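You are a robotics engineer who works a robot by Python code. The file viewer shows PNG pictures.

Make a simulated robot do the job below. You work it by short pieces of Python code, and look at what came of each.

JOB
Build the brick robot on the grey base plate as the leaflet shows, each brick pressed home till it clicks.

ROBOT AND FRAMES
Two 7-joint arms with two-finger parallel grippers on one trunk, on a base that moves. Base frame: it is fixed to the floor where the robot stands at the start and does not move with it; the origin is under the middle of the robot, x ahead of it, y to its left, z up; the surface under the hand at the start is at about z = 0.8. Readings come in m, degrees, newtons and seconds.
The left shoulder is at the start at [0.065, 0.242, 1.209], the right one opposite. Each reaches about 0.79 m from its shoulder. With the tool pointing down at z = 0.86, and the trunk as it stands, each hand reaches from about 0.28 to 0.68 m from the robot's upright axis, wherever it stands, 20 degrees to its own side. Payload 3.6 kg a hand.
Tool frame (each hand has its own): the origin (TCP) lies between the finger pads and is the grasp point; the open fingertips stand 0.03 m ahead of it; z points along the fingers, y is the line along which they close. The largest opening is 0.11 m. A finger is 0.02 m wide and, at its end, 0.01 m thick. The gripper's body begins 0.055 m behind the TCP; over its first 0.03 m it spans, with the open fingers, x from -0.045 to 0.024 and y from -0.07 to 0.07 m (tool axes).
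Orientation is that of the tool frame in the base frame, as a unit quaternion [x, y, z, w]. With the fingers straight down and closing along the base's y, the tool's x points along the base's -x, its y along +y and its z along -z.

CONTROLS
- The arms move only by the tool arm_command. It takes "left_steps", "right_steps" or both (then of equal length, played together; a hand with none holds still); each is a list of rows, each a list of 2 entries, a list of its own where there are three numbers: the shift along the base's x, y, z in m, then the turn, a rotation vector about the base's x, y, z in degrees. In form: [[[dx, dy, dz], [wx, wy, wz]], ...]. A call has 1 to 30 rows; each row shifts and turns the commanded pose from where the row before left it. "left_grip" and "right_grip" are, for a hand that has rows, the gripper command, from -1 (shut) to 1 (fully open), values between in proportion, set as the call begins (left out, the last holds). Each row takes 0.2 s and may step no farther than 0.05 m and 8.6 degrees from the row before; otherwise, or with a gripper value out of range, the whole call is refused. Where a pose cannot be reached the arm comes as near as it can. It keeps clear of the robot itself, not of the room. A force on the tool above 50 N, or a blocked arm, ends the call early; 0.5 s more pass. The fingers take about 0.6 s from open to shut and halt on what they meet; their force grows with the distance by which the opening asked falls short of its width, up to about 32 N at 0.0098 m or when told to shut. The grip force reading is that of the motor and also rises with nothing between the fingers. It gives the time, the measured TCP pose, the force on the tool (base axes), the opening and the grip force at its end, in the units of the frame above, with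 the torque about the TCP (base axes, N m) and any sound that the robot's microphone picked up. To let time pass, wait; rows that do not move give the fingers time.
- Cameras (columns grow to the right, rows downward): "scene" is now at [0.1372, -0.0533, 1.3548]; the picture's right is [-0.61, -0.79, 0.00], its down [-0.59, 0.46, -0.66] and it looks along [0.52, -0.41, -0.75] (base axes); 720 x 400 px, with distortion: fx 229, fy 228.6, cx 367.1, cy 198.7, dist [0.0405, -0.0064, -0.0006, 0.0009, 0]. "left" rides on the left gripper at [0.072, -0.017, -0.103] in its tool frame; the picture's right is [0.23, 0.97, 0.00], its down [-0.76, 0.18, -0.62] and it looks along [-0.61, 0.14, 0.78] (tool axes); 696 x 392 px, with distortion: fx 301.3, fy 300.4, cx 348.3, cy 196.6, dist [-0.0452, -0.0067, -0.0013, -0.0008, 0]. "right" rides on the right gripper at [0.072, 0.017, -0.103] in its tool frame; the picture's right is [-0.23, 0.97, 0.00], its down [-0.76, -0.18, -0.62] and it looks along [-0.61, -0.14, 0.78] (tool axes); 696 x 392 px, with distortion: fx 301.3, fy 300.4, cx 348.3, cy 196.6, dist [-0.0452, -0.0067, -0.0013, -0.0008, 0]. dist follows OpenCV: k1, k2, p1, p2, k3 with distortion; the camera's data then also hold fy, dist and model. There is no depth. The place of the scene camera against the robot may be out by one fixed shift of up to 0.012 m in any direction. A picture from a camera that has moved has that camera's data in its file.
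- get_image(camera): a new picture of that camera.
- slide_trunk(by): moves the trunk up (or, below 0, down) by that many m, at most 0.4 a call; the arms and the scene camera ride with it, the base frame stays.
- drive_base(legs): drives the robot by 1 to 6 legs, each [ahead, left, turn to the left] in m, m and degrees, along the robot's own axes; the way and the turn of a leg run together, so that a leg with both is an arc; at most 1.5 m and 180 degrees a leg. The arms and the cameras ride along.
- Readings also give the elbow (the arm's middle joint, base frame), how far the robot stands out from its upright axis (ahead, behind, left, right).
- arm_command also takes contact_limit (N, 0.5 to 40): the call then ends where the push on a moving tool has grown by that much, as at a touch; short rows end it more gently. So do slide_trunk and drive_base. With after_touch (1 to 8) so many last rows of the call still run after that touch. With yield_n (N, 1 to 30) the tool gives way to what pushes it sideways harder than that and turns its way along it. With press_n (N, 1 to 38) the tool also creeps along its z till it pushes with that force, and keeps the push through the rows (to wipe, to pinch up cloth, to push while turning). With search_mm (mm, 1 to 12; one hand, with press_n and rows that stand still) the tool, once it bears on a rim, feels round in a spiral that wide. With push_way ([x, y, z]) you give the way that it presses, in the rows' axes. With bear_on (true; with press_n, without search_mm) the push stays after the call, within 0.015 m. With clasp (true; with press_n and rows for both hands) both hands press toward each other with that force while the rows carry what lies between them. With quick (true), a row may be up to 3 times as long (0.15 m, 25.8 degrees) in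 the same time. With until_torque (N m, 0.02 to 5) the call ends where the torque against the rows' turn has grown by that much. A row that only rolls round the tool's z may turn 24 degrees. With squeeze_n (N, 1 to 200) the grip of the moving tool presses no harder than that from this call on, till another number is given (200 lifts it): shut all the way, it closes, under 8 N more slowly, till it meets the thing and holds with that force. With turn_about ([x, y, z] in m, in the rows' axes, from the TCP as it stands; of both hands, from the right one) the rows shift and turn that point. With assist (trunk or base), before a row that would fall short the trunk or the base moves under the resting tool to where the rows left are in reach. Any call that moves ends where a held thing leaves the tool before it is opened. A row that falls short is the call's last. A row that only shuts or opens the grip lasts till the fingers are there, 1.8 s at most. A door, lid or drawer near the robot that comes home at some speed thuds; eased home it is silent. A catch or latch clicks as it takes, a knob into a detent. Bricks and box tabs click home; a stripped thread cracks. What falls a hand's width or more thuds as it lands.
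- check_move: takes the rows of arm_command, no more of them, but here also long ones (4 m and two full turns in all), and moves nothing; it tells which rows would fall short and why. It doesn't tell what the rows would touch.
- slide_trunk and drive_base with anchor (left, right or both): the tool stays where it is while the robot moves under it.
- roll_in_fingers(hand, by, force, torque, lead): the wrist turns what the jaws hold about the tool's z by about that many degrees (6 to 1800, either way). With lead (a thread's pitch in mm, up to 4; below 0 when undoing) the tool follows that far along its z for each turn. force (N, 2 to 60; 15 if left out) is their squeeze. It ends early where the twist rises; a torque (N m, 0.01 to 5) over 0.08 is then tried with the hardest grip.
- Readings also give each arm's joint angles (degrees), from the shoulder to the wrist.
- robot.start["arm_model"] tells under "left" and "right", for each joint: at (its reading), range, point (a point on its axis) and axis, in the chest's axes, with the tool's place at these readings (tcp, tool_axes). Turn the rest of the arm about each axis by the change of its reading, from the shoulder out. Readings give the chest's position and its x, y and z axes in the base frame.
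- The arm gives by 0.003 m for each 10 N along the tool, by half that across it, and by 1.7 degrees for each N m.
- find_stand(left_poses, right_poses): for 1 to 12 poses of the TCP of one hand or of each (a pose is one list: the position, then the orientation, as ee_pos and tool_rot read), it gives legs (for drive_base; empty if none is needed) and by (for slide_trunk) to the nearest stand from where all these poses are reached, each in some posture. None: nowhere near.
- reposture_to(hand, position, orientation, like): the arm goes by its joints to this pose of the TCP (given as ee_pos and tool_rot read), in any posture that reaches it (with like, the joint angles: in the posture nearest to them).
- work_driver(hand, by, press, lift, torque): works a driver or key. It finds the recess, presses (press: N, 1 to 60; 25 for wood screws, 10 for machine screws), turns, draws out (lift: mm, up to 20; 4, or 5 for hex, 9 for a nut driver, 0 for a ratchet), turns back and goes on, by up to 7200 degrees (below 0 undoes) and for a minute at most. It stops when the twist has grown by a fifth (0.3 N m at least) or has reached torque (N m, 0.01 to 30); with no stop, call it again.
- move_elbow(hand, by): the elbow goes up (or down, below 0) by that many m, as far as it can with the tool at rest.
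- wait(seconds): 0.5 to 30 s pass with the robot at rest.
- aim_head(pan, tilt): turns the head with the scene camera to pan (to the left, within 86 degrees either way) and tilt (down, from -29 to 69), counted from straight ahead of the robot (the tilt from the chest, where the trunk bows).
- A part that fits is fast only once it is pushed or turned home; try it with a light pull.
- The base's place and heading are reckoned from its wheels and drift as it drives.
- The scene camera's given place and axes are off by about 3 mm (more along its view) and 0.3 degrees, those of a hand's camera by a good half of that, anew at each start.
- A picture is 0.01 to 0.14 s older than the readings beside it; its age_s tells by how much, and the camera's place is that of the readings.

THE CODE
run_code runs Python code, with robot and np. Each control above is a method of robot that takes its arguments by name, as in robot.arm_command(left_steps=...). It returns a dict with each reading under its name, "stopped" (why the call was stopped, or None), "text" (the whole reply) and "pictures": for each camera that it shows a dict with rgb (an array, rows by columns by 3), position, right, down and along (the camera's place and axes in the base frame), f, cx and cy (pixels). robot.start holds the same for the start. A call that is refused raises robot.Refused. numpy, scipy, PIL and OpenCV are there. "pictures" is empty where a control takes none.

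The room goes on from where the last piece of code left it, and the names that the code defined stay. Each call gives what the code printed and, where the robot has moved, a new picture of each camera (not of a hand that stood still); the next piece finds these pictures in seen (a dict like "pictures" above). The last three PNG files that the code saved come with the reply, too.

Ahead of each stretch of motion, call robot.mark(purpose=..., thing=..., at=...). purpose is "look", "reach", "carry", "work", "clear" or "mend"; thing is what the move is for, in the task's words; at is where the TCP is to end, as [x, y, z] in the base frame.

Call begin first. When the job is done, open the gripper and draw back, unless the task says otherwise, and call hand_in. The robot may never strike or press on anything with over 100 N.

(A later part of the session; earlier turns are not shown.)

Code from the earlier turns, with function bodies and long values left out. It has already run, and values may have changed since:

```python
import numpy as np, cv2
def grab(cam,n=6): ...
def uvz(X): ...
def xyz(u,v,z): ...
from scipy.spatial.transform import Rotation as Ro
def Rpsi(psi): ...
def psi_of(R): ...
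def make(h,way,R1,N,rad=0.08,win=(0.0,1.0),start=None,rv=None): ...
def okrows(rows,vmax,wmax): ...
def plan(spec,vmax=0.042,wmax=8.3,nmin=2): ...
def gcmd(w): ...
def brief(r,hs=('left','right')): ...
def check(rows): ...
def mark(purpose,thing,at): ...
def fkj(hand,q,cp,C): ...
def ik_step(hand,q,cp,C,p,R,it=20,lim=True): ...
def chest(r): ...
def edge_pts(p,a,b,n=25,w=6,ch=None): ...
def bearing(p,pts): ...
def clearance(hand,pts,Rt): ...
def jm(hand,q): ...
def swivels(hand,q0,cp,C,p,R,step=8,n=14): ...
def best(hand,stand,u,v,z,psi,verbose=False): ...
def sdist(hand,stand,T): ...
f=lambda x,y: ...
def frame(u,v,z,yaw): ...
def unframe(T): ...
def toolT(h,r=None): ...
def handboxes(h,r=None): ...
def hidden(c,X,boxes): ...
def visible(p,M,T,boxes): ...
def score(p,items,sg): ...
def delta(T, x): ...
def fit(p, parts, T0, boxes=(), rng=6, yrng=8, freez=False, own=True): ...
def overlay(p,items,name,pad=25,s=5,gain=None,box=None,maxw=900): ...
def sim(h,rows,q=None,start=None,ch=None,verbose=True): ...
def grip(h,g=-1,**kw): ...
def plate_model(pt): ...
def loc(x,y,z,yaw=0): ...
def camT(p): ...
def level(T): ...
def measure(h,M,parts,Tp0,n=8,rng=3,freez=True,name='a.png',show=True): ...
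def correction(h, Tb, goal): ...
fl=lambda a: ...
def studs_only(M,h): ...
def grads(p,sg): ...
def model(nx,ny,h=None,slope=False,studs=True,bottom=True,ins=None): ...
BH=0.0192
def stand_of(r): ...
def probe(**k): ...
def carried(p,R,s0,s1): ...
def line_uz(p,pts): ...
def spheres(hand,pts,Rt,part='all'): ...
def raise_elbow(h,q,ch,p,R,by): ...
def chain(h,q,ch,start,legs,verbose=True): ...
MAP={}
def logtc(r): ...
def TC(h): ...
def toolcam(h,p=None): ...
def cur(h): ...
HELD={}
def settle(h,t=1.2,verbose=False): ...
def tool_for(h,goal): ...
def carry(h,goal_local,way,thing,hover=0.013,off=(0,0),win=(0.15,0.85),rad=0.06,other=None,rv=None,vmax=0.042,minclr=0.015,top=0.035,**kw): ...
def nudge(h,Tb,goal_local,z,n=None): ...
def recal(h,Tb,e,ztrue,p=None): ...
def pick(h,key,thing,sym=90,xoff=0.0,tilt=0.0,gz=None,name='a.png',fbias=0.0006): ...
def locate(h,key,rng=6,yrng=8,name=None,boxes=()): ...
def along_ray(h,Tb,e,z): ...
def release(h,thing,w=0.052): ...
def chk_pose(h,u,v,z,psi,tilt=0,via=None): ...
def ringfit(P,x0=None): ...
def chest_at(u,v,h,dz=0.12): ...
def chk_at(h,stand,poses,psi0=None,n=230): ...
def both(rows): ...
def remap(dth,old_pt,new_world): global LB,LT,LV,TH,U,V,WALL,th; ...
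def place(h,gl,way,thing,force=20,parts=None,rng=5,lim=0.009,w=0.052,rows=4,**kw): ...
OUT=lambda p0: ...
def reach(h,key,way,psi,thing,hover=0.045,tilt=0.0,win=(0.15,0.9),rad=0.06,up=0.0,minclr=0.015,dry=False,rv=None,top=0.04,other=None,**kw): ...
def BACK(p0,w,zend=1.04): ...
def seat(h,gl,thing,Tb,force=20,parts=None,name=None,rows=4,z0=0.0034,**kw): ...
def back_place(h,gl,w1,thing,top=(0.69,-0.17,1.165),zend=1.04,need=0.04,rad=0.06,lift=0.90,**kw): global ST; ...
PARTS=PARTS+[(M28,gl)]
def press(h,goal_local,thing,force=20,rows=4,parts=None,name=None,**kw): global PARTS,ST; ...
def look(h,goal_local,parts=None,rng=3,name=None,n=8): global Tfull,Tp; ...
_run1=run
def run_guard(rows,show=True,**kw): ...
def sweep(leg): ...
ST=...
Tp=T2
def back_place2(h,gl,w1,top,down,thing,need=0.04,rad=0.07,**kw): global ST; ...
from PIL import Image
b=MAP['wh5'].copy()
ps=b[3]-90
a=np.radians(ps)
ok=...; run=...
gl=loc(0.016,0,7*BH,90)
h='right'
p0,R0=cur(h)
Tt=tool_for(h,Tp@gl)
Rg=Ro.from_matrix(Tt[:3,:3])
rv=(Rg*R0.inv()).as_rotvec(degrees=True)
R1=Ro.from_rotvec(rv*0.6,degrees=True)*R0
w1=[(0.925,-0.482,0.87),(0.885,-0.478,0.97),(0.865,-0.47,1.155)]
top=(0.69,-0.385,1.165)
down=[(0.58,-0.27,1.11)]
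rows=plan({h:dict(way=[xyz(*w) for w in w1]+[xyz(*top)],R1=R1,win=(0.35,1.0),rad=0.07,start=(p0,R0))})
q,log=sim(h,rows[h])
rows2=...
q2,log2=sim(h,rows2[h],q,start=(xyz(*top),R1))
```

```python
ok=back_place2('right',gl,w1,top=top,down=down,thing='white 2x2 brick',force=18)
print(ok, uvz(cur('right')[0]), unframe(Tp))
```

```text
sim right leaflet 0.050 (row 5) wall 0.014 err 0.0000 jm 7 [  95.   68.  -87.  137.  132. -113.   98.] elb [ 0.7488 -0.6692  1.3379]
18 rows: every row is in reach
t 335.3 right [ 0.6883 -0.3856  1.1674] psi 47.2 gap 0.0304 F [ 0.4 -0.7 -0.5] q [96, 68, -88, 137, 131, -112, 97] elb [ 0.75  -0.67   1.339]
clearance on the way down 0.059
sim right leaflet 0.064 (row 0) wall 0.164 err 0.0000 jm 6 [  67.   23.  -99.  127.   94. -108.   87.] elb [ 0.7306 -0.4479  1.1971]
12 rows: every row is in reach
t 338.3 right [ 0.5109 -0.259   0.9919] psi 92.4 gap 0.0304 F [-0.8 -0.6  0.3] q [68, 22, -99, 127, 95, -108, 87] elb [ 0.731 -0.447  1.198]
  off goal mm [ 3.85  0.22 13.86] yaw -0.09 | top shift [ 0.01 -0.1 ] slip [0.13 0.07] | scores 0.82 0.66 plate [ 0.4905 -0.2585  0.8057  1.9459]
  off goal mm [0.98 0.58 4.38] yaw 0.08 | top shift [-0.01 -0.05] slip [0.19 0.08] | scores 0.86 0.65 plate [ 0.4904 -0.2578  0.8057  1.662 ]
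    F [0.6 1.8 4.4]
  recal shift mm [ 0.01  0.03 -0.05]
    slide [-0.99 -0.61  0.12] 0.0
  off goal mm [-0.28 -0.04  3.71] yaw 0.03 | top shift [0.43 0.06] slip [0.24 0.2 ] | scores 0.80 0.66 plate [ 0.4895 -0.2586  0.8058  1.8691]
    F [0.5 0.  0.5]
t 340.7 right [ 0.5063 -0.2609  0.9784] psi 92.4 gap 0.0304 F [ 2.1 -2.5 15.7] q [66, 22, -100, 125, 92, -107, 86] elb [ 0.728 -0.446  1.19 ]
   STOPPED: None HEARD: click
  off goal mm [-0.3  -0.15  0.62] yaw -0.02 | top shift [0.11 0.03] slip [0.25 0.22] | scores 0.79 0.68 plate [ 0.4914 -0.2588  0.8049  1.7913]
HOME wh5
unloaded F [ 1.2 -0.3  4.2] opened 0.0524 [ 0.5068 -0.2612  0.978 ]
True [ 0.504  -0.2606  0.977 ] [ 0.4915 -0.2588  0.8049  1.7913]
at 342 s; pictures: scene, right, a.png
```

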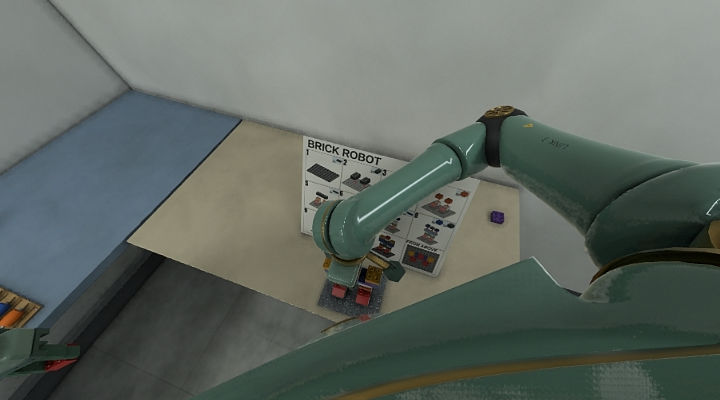

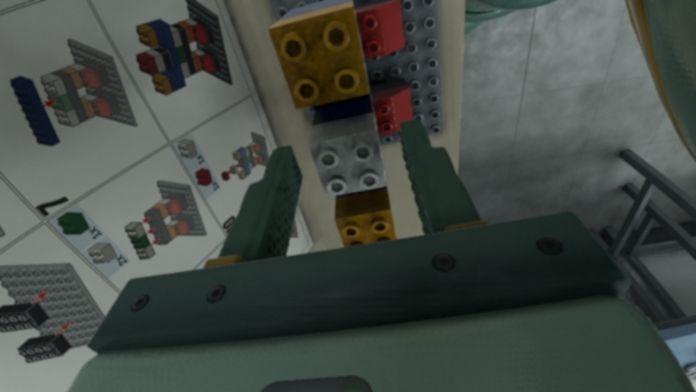

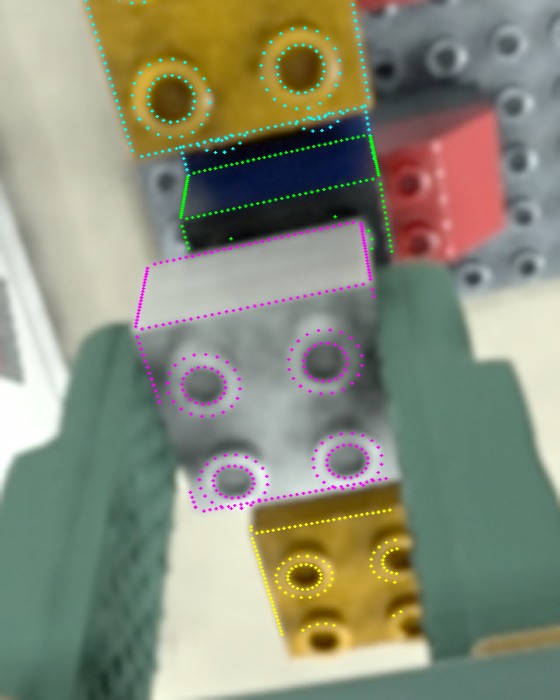

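```python
print(uvz(cur('left')[0]),psi_of(cur('left')[1]),ST['left_joint angles'],uvz(ST['left_elbow']))
TpR=Tp.copy()
TpL=Tp.copy(); TpL[2,3]=0.8078
glr=loc(0.016,0,8*BH,-90)
Tt=tool_for('left',TpL@glr); print(uvz(Tt[:3,3]),psi_of(Ro.from_matrix(Tt[:3,:3])))
pR,RR=cur('right')
other={'right':dict(way=[pR+[0,0,0.075],xyz(0.59,-0.30,1.12),xyz(0.69,-0.40,1.165),xyz(0.73,-0.56,1.16)],R1=Rpsi(25),win=(0.2,1.0),rad=0.06,start=(pR,RR))}
wayL=[(0.33,0.12,1.02),(0.46,-0.06,1.06)]
pe=Tt[:3,3]+[0,0,0.013]
spec={'left':dict(way=[xyz(*w) for w in wayL]+[pe+[0,0,0.045],pe],R1=Ro.from_matrix(Tt[:3,:3]),win=(0.05,0.8),rad=0.07,start=cur('left'))}
spec.update(other); rows=plan(spec)
for k in rows:
    q,log=sim(k,rows[k]); print(np.round(log[:,[0,3]],3).T)
print(both(rows)); check(rows)
```

```text
[0.1809 0.2194 0.9325] 47.82900536859904 [76.0, 87.6, -113.3, 98.2, 98.2, -58.8, 38.2] [-0.0055  0.098   1.3056]
[ 0.5091 -0.2562  0.997 ] -88.39217408097404
sim left leaflet 0.121 (row 28) wall 0.415 err 0.0000 jm 17 [  81.    1. -106.  112.  102.  -96.   16.] elb [0.4113 0.0099 1.2587]
[[ 0.449  0.435  0.418  0.401  0.386  0.372  0.359  0.346  0.333  0.32   0.308  0.297  0.281  0.261  0.242  0.224  0.209  0.197  0.188  0.18   0.174  0.168
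   0.163  0.157  0.151  0.143  0.132  0.123  0.121]
 [34.105 34.832 35.752 34.864 32.078 29.643 27.498 25.488 23.598 21.848 20.242 18.812 17.662 16.908 16.558 16.589 16.786 17.108 17.528 18.059 18.691 19.511
  20.702 22.275 24.292 26.836 24.878 24.402 24.399]]
sim right leaflet 0.058 (row 21) wall 0.164 err 0.0000 jm 3 [  97.  107.  -89.  138.  132. -116.   84.] elb [ 0.6062 -0.8207  1.3268]
[[ 0.066  0.075  0.089  0.103  0.118  0.131  0.128  0.122  0.115  0.108  0.101  0.093  0.086  0.078  0.071  0.066  0.063  0.061  0.06   0.059  0.059  0.058
   0.061  0.067  0.065  0.066  0.072  0.077  0.08 ]
 [17.869 16.389 14.579 12.859 11.268  9.865  8.702  7.801  7.036  6.332  5.69   5.113  4.616  4.207  3.954  3.942  3.986  3.969  3.872  3.684  3.424  3.108
   2.865  2.881  3.167  3.719  4.533  5.258  5.544]]
arms apart 0.245
0.24473483333134652
29 rows: every row is in reach
at 342 s; pictures: scene
```

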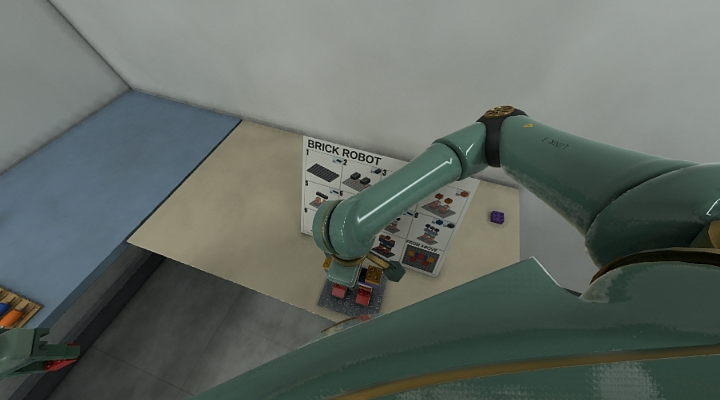

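```python
other={'right':dict(way=[pR+[0,0,0.075],xyz(0.59,-0.27,1.11),xyz(0.70,-0.39,1.165),xyz(0.79,-0.51,1.16)],R1=Rpsi(20),win=(0.2,1.0),rad=0.06,start=(pR,RR))}
spec.update(other); rows=plan(spec)
okk=True
for k in rows:
    q,log=sim(k,rows[k]); okk&=log[:,0].min()>0.04 and log[:,3].min()>5
okk=okk and both(rows)>0.1
print(okk)
if okk:
    Tp=TpL.copy()
    ok=carry('left',glr,wayL,'red 2x2 brick',hover=0.013,top=0.045,win=(0.05,0.8),rad=0.07,other=other,minclr=0.03)
    print(ok)
    if ok: Tb,e,yaw=look('left',glr,None,rng=6,name='a.png')
```

```text
sim left leaflet 0.121 (row 28) wall 0.415 err 0.0000 jm 17 [  81.    1. -106.  112.  102.  -96.   16.] elb [0.4113 0.0099 1.2587]
sim right leaflet 0.055 (row 18) wall 0.150 err 0.0000 jm 7 [  96.   92.  -89.  125.  130. -114.   90.] elb [ 0.6733 -0.7743  1.3319]
arms apart 0.243
True
sim left leaflet 0.121 (row 28) wall 0.415 err 0.0000 jm 17 [  81.    1. -106.  112.  102.  -96.   16.] elb [0.4113 0.0099 1.2587]
sim right leaflet 0.055 (row 18) wall 0.150 err 0.0000 jm 7 [  96.   92.  -89.  125.  130. -114.   90.] elb [ 0.6733 -0.7743  1.3319]
29 rows: every row is in reach
t 348.5 left [ 0.5105 -0.255   1.0072] psi -88.2 gap 0.0302 F [0.  0.7 0.3] q [80, 1, -106, 112, 101, -95, 15] elb [0.409 0.01  1.258]
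t 348.5 right [ 0.7925 -0.5114  1.1602] psi 20.1 gap 0.0524 F [-0.1  0.3 -0.8] q [95, 91, -88, 124, 130, -114, 89] elb [ 0.675 -0.772  1.332]
True
  off goal mm [ 3.96 -0.28 10.97] yaw -0.60 | top shift [-0.29  0.02] slip [0.   0.07] | scores 0.89 0.80 plate [ 0.4891 -0.2569  0.8082  2.6002]
at 348 s; pictures: scene, right, left, a.png
```

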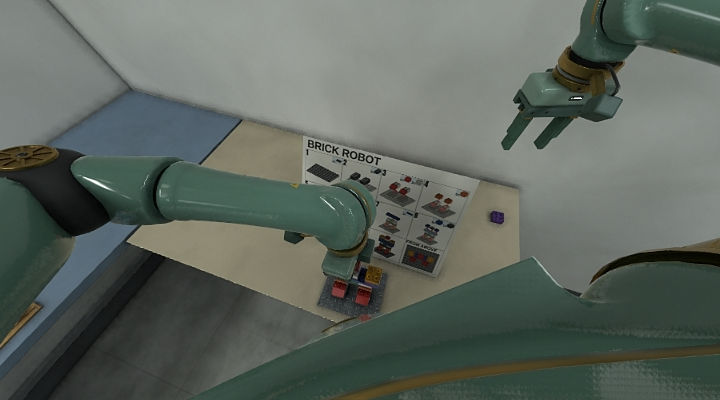

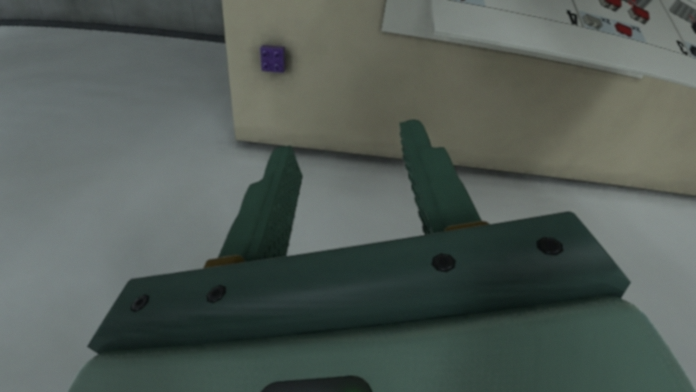

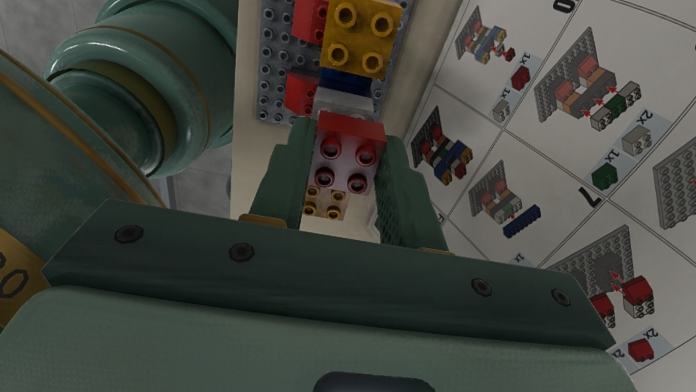

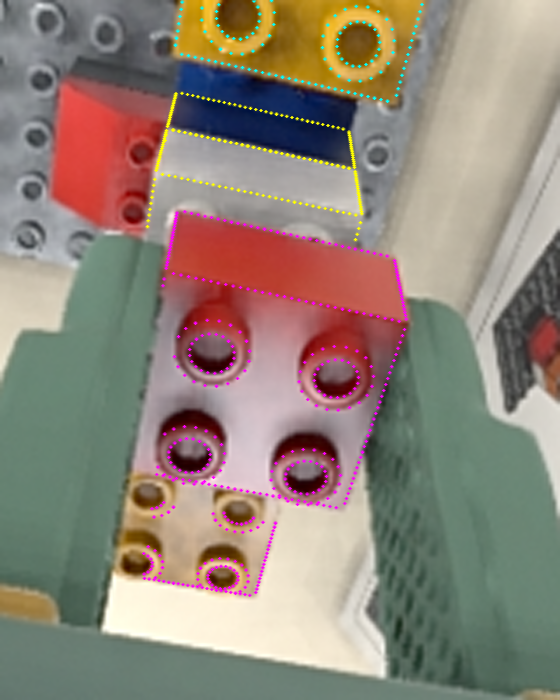

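```python
ok=seat('left',glr,'red 2x2 brick',Tb,force=18,parts=None,z0=0.003,rows=4,name='a.png')
print(ok)
if ok: release('left','red 2x2 brick')
```

```text
off goal mm [ 0.77 -0.59  5.33] yaw 0.06 | top shift [-0.21 -0.06] slip [0.02 0.1 ] | scores 0.85 0.84 plate [ 0.4878 -0.2558  0.807   2.5678]
    F [0.7 0.3 0.1]
    slide [-1.12  0.86  0.  ] 0.0
  off goal mm [-0.04  0.56  3.95] yaw -0.12 | top shift [-0.19 -0.02] slip [-0.01  0.07] | scores 0.82 0.85 plate [ 0.4876 -0.2571  0.8079  2.6386]
    F [-0.2 -0.6 -0.2]
t 350.9 left [ 0.5059 -0.255   0.997 ] psi -87.6 gap 0.0302 F [-0.4  2.9 17.8] q [79, 1, -107, 112, 99, -94, 16] elb [0.409 0.01  1.25 ]
   STOPPED: None HEARD: click
  off goal mm [0.02 0.13 0.09] yaw -0.16 | top shift [ 0.1  -0.11] slip [0.07 0.08] | scores 0.85 0.82 plate [ 0.4889 -0.2564  0.8078  2.7946]
HOME red
True
unloaded F [0.3 0.7 2. ] opened 0.0523 [ 0.5042 -0.2556  0.9969]
at 352 s; pictures: scene, left, a.png
```

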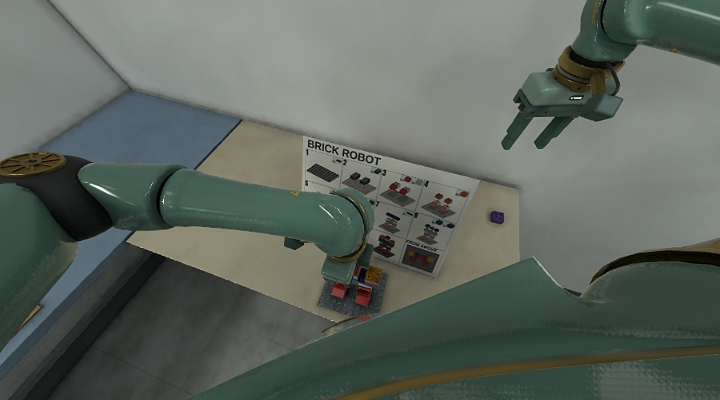

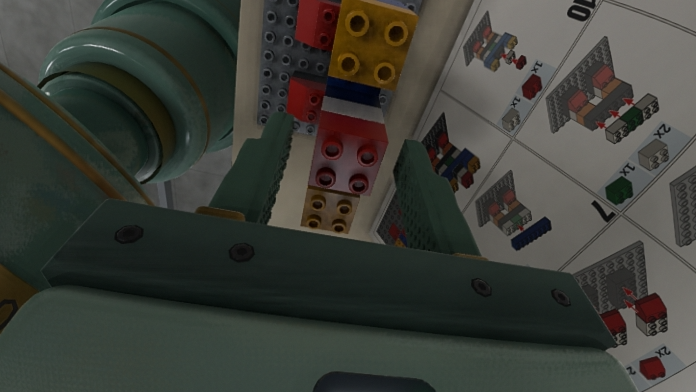

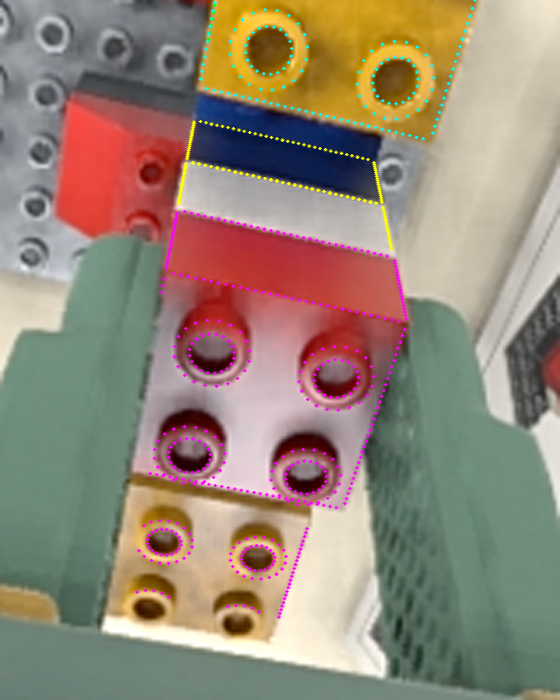

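```python
h='left'; p0,R0=cur(h)
pts=np.array([(Tp@np.array([0.016,y,z,1]))[:3] for y,z in [(0,0.0),(0,0.175),(0.064,0.15),(-0.064,0.15)]])
for (u,v,z,ps) in [(0.42,-0.07,1.07,-60),(0.42,-0.07,1.07,-90),(0.42,-0.07,1.07,-30),(0.41,-0.10,1.08,-55),(0.40,-0.08,1.06,-100),(0.40,-0.08,1.06,-20)]:
    T=np.eye(4); T[:3,:3]=Rpsi(ps).as_matrix(); T[:3,3]=xyz(u,v,z); C=T@TC(h)
    q_=(np.linalg.inv(C)@np.c_[pts,np.ones(4)].T)[:3].T
    print(u,v,z,ps,np.round(q_[:,:2]/q_[:,2:]*301+[348,197]).tolist())
    rows=plan({h:dict(way=[p0+[0,0,0.07],xyz(u,v,z)],R1=Rpsi(ps),win=(0.25,1),rad=0.03,start=(p0,R0))}); sim(h,rows[h]); check(rows)
```

```text
0.42 -0.07 1.07 -60 [[305.0, 185.0], [286.0, 284.0], [325.0, 234.0], [260.0, 290.0]]
sim left leaflet 0.124 (row 0) wall 0.420 err 0.0000 jm 9 [  92.   44. -106.  135.  107.  -95.   23.] elb [0.2315 0.1413 1.3199]
9 rows: every row is in reach
0.42 -0.07 1.07 -90 [[375.0, 188.0], [386.0, 287.0], [400.0, 228.0], [371.0, 300.0]]
sim left leaflet 0.124 (row 0) wall 0.420 err 0.0000 jm 9 [  89.   44. -102.  135.  108.  -98.   -6.] elb [0.228  0.1414 1.3069]
9 rows: every row is in reach
0.42 -0.07 1.07 -30 [[237.0, 151.0], [183.0, 245.0], [250.0, 210.0], [142.0, 242.0]]
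sim left leaflet 0.121 (row 0) wall 0.420 err 0.0000 jm 9 [  96.   43. -109.  135.  106.  -91.   52.] elb [0.2353 0.1406 1.3329]
14 rows: every row is in reach
0.41 -0.1 1.08 -55 [[313.0, 171.0], [297.0, 264.0], [341.0, 216.0], [266.0, 272.0]]
sim left leaflet 0.123 (row 0) wall 0.420 err 0.0000 jm 4 [  95.   39. -107.  140.  108.  -94.   36.] elb [0.2535 0.1356 1.3314]
9 rows: every row is in reach
0.4 -0.08 1.06 -100 [[414.0, 182.0], [444.0, 285.0], [451.0, 220.0], [427.0, 299.0]]
sim left leaflet 0.124 (row 0) wall 0.420 err 0.0000 jm 5 [  87.   45. -103.  139.  104.  -99.  -13.] elb [0.2206 0.142  1.2974]
9 rows: every row is in reach
0.4 -0.08 1.06 -20 [[227.0, 148.0], [164.0, 246.0], [241.0, 218.0], [116.0, 234.0]]
sim left leaflet 0.121 (row 0) wall 0.420 err 0.0000 jm 5 [  95.   43. -112.  139.  102.  -90.   65.] elb [0.2315 0.1414 1.3298]
15 rows: every row is in reach
at 352 s; pictures: scene
```

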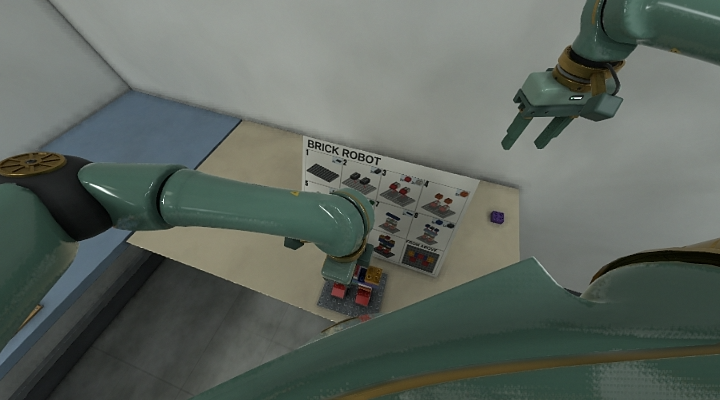

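```python
pe=xyz(0.43,-0.06,1.07)
rows=plan({h:dict(way=[p0+[0,0,0.075],pe],R1=Rpsi(-15),win=(0.22,1),rad=0.03,start=(p0,R0))})
q,log=sim(h,rows[h])
if log[:,0].min()>0.05 and check(rows):
    rows['right']=[[[0,0,0],[0,0,0]] for _ in rows['left']]
    mark('clear','finished brick robot',pe)
    r=run(rows,left_grip=1,right_grip=1); settle('left')
    for c,box,s in [('scene',(280,120,520,330),5),('left',(0,0,400,280),3)]:
        p=grab(c,8); a=np.clip(np.array(p['rgb'],float),0,255); a=255*(a/255)**0.75
        im=Image.fromarray(a.astype(np.uint8)).crop(box); im.resize((im.width*s,im.height*s),Image.LANCZOS).save(c+'_fin.png')
```

```text
sim left leaflet 0.121 (row 0) wall 0.420 err 0.0000 jm 12 [  97.   43. -110.  132.  107.  -89.   63.] elb [0.2365 0.1401 1.3392]
16 rows: every row is in reach
t 355.4 left [ 0.4293 -0.0598  1.0693] psi -15.2 gap 0.1098 F [ 0.7 -0.2 -1.4] q [97, 42, -110, 132, 106, -89, 62] elb [0.232 0.141 1.338]
t 355.4 right [ 0.7916 -0.51    1.1619] psi 20.1 gap 0.1098 F [0.1 0.  0.2] q [95, 91, -88, 124, 130, -114, 89] elb [ 0.671 -0.776  1.332]
at 355 s; pictures: scene, right, left, scene_fin.png, left_fin.png
```

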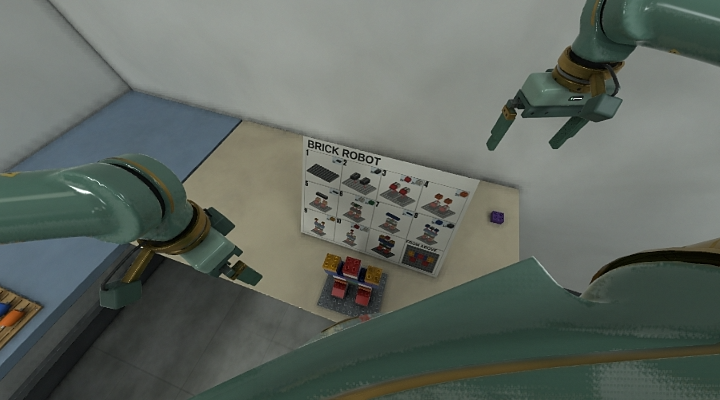

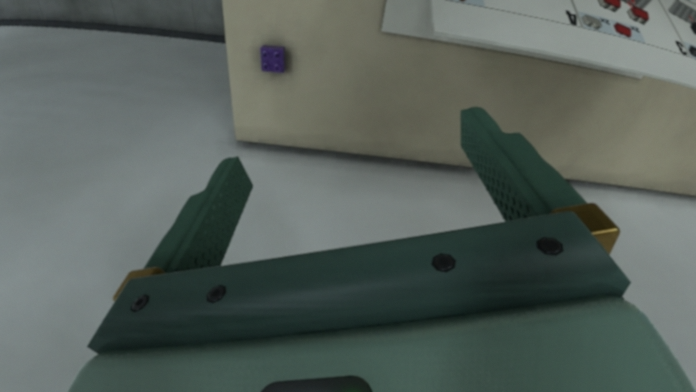

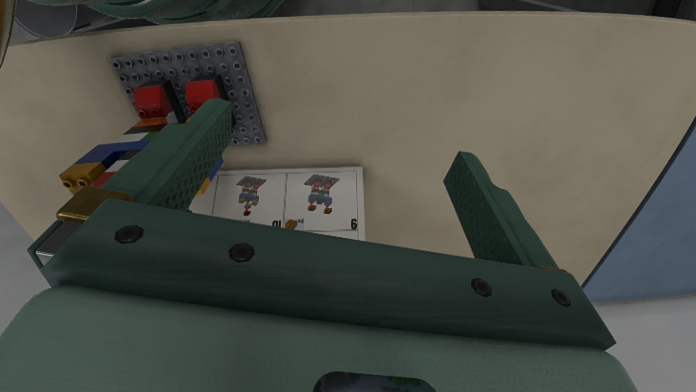

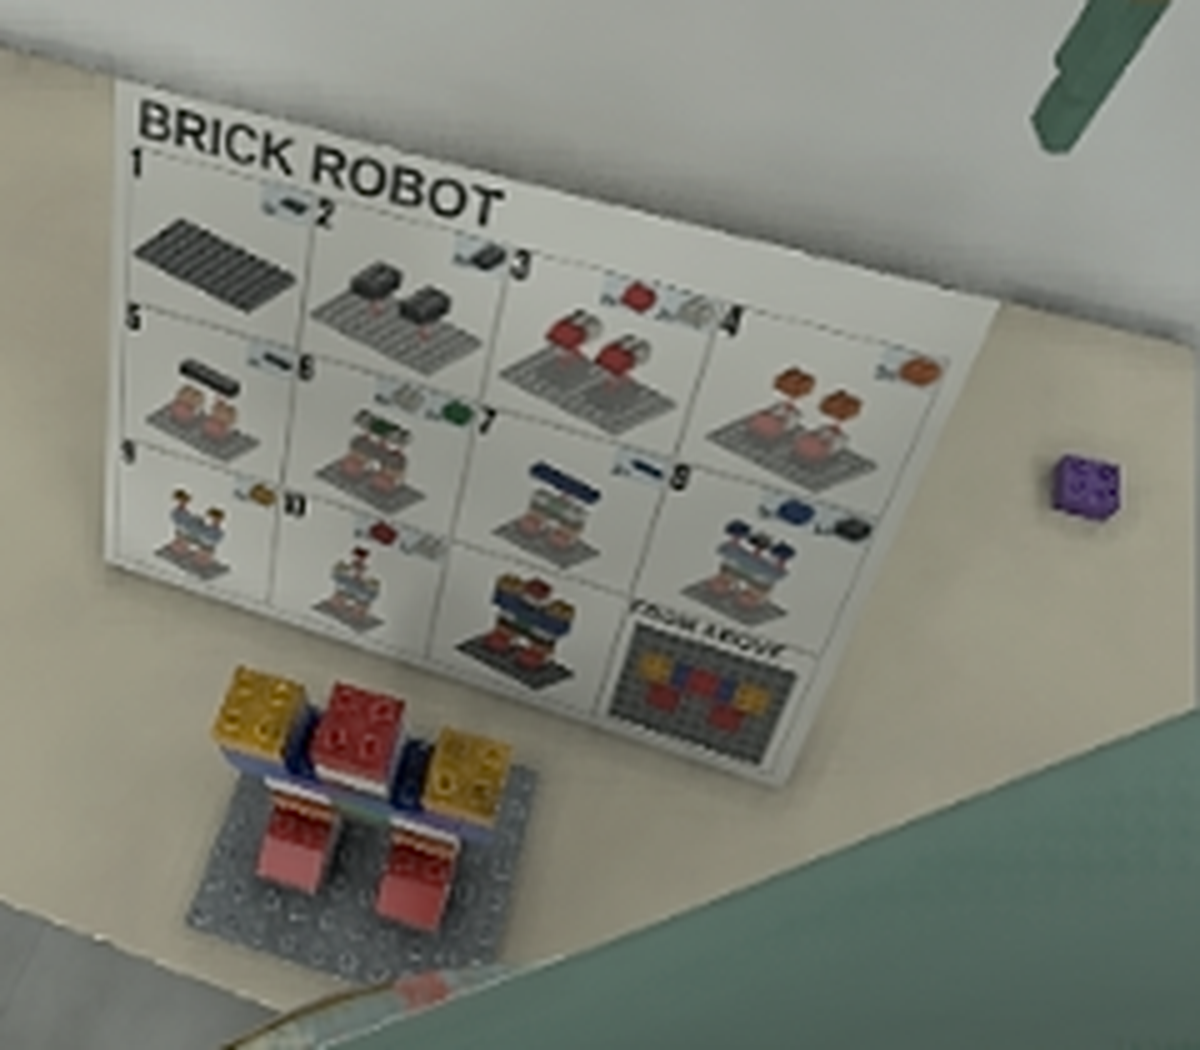

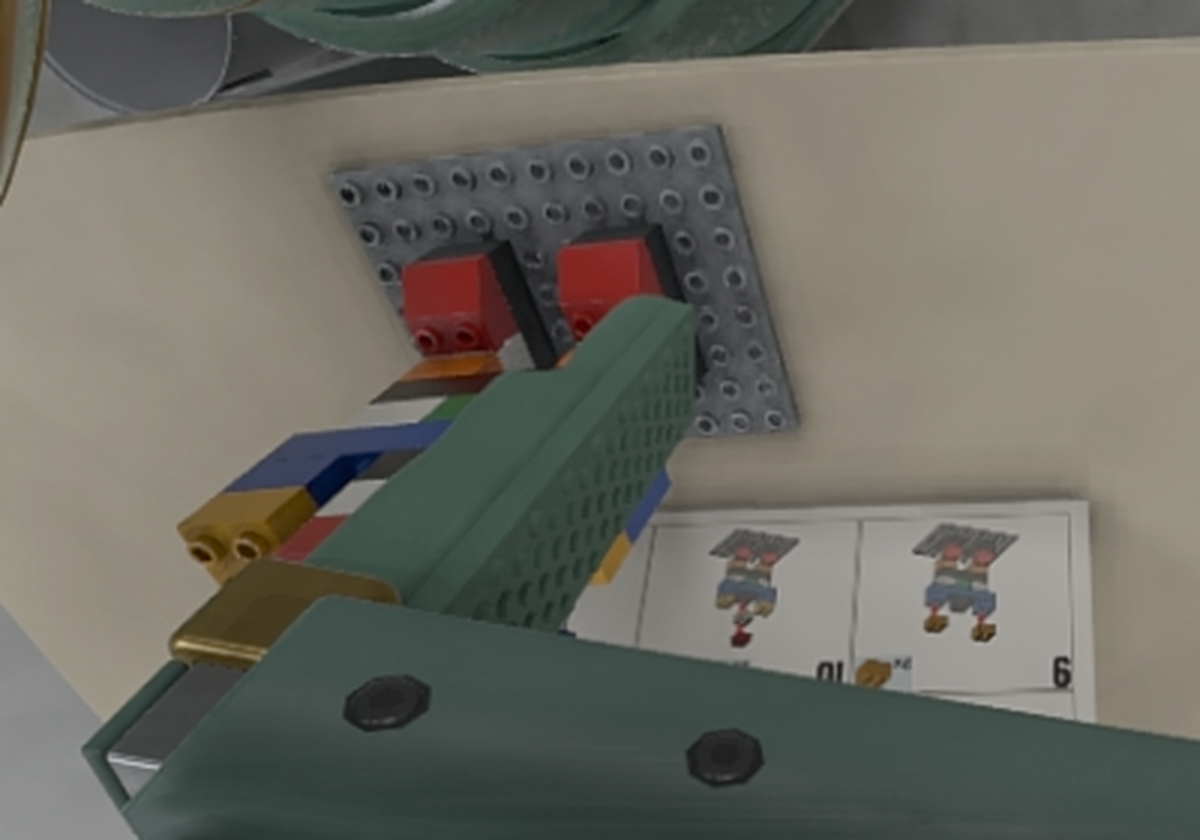

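```python
p=grab('left',10)
T1,s2,it=fit(p,PARTS,Tp,handboxes('left'),rng=4,yrng=0,freez=True)
print('bricks',len(PARTS)-1,'score %.2f'%s2,unframe(T1))
overlay(p,it,'a.png',s=5,maxw=1200,box=(40,30,280,220))
```

```text
bricks 20 score 0.78 [ 0.4872 -0.2595  0.8074  2.3827]
at 355 s; pictures: a.png
```

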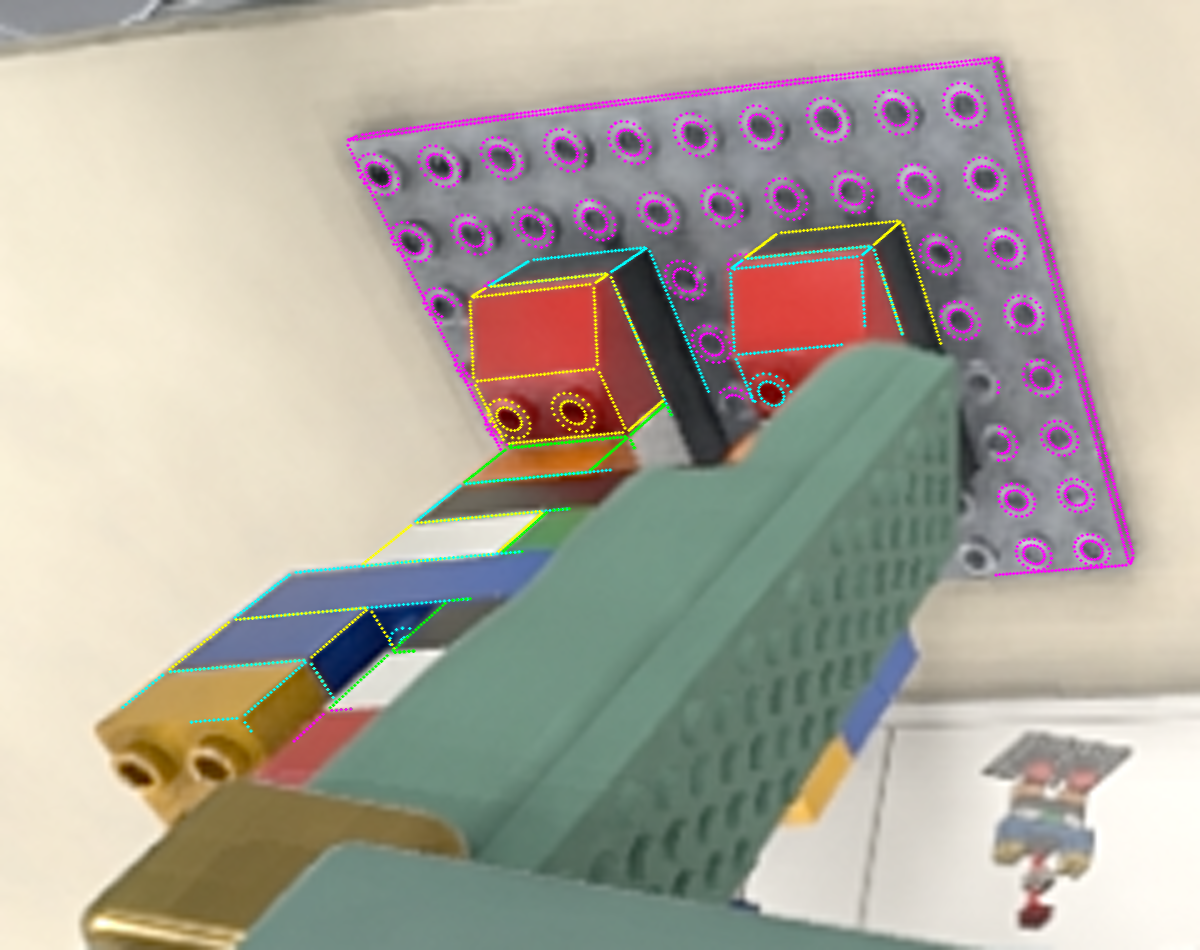

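Request:
hand_in()

```text
Handed in.
```

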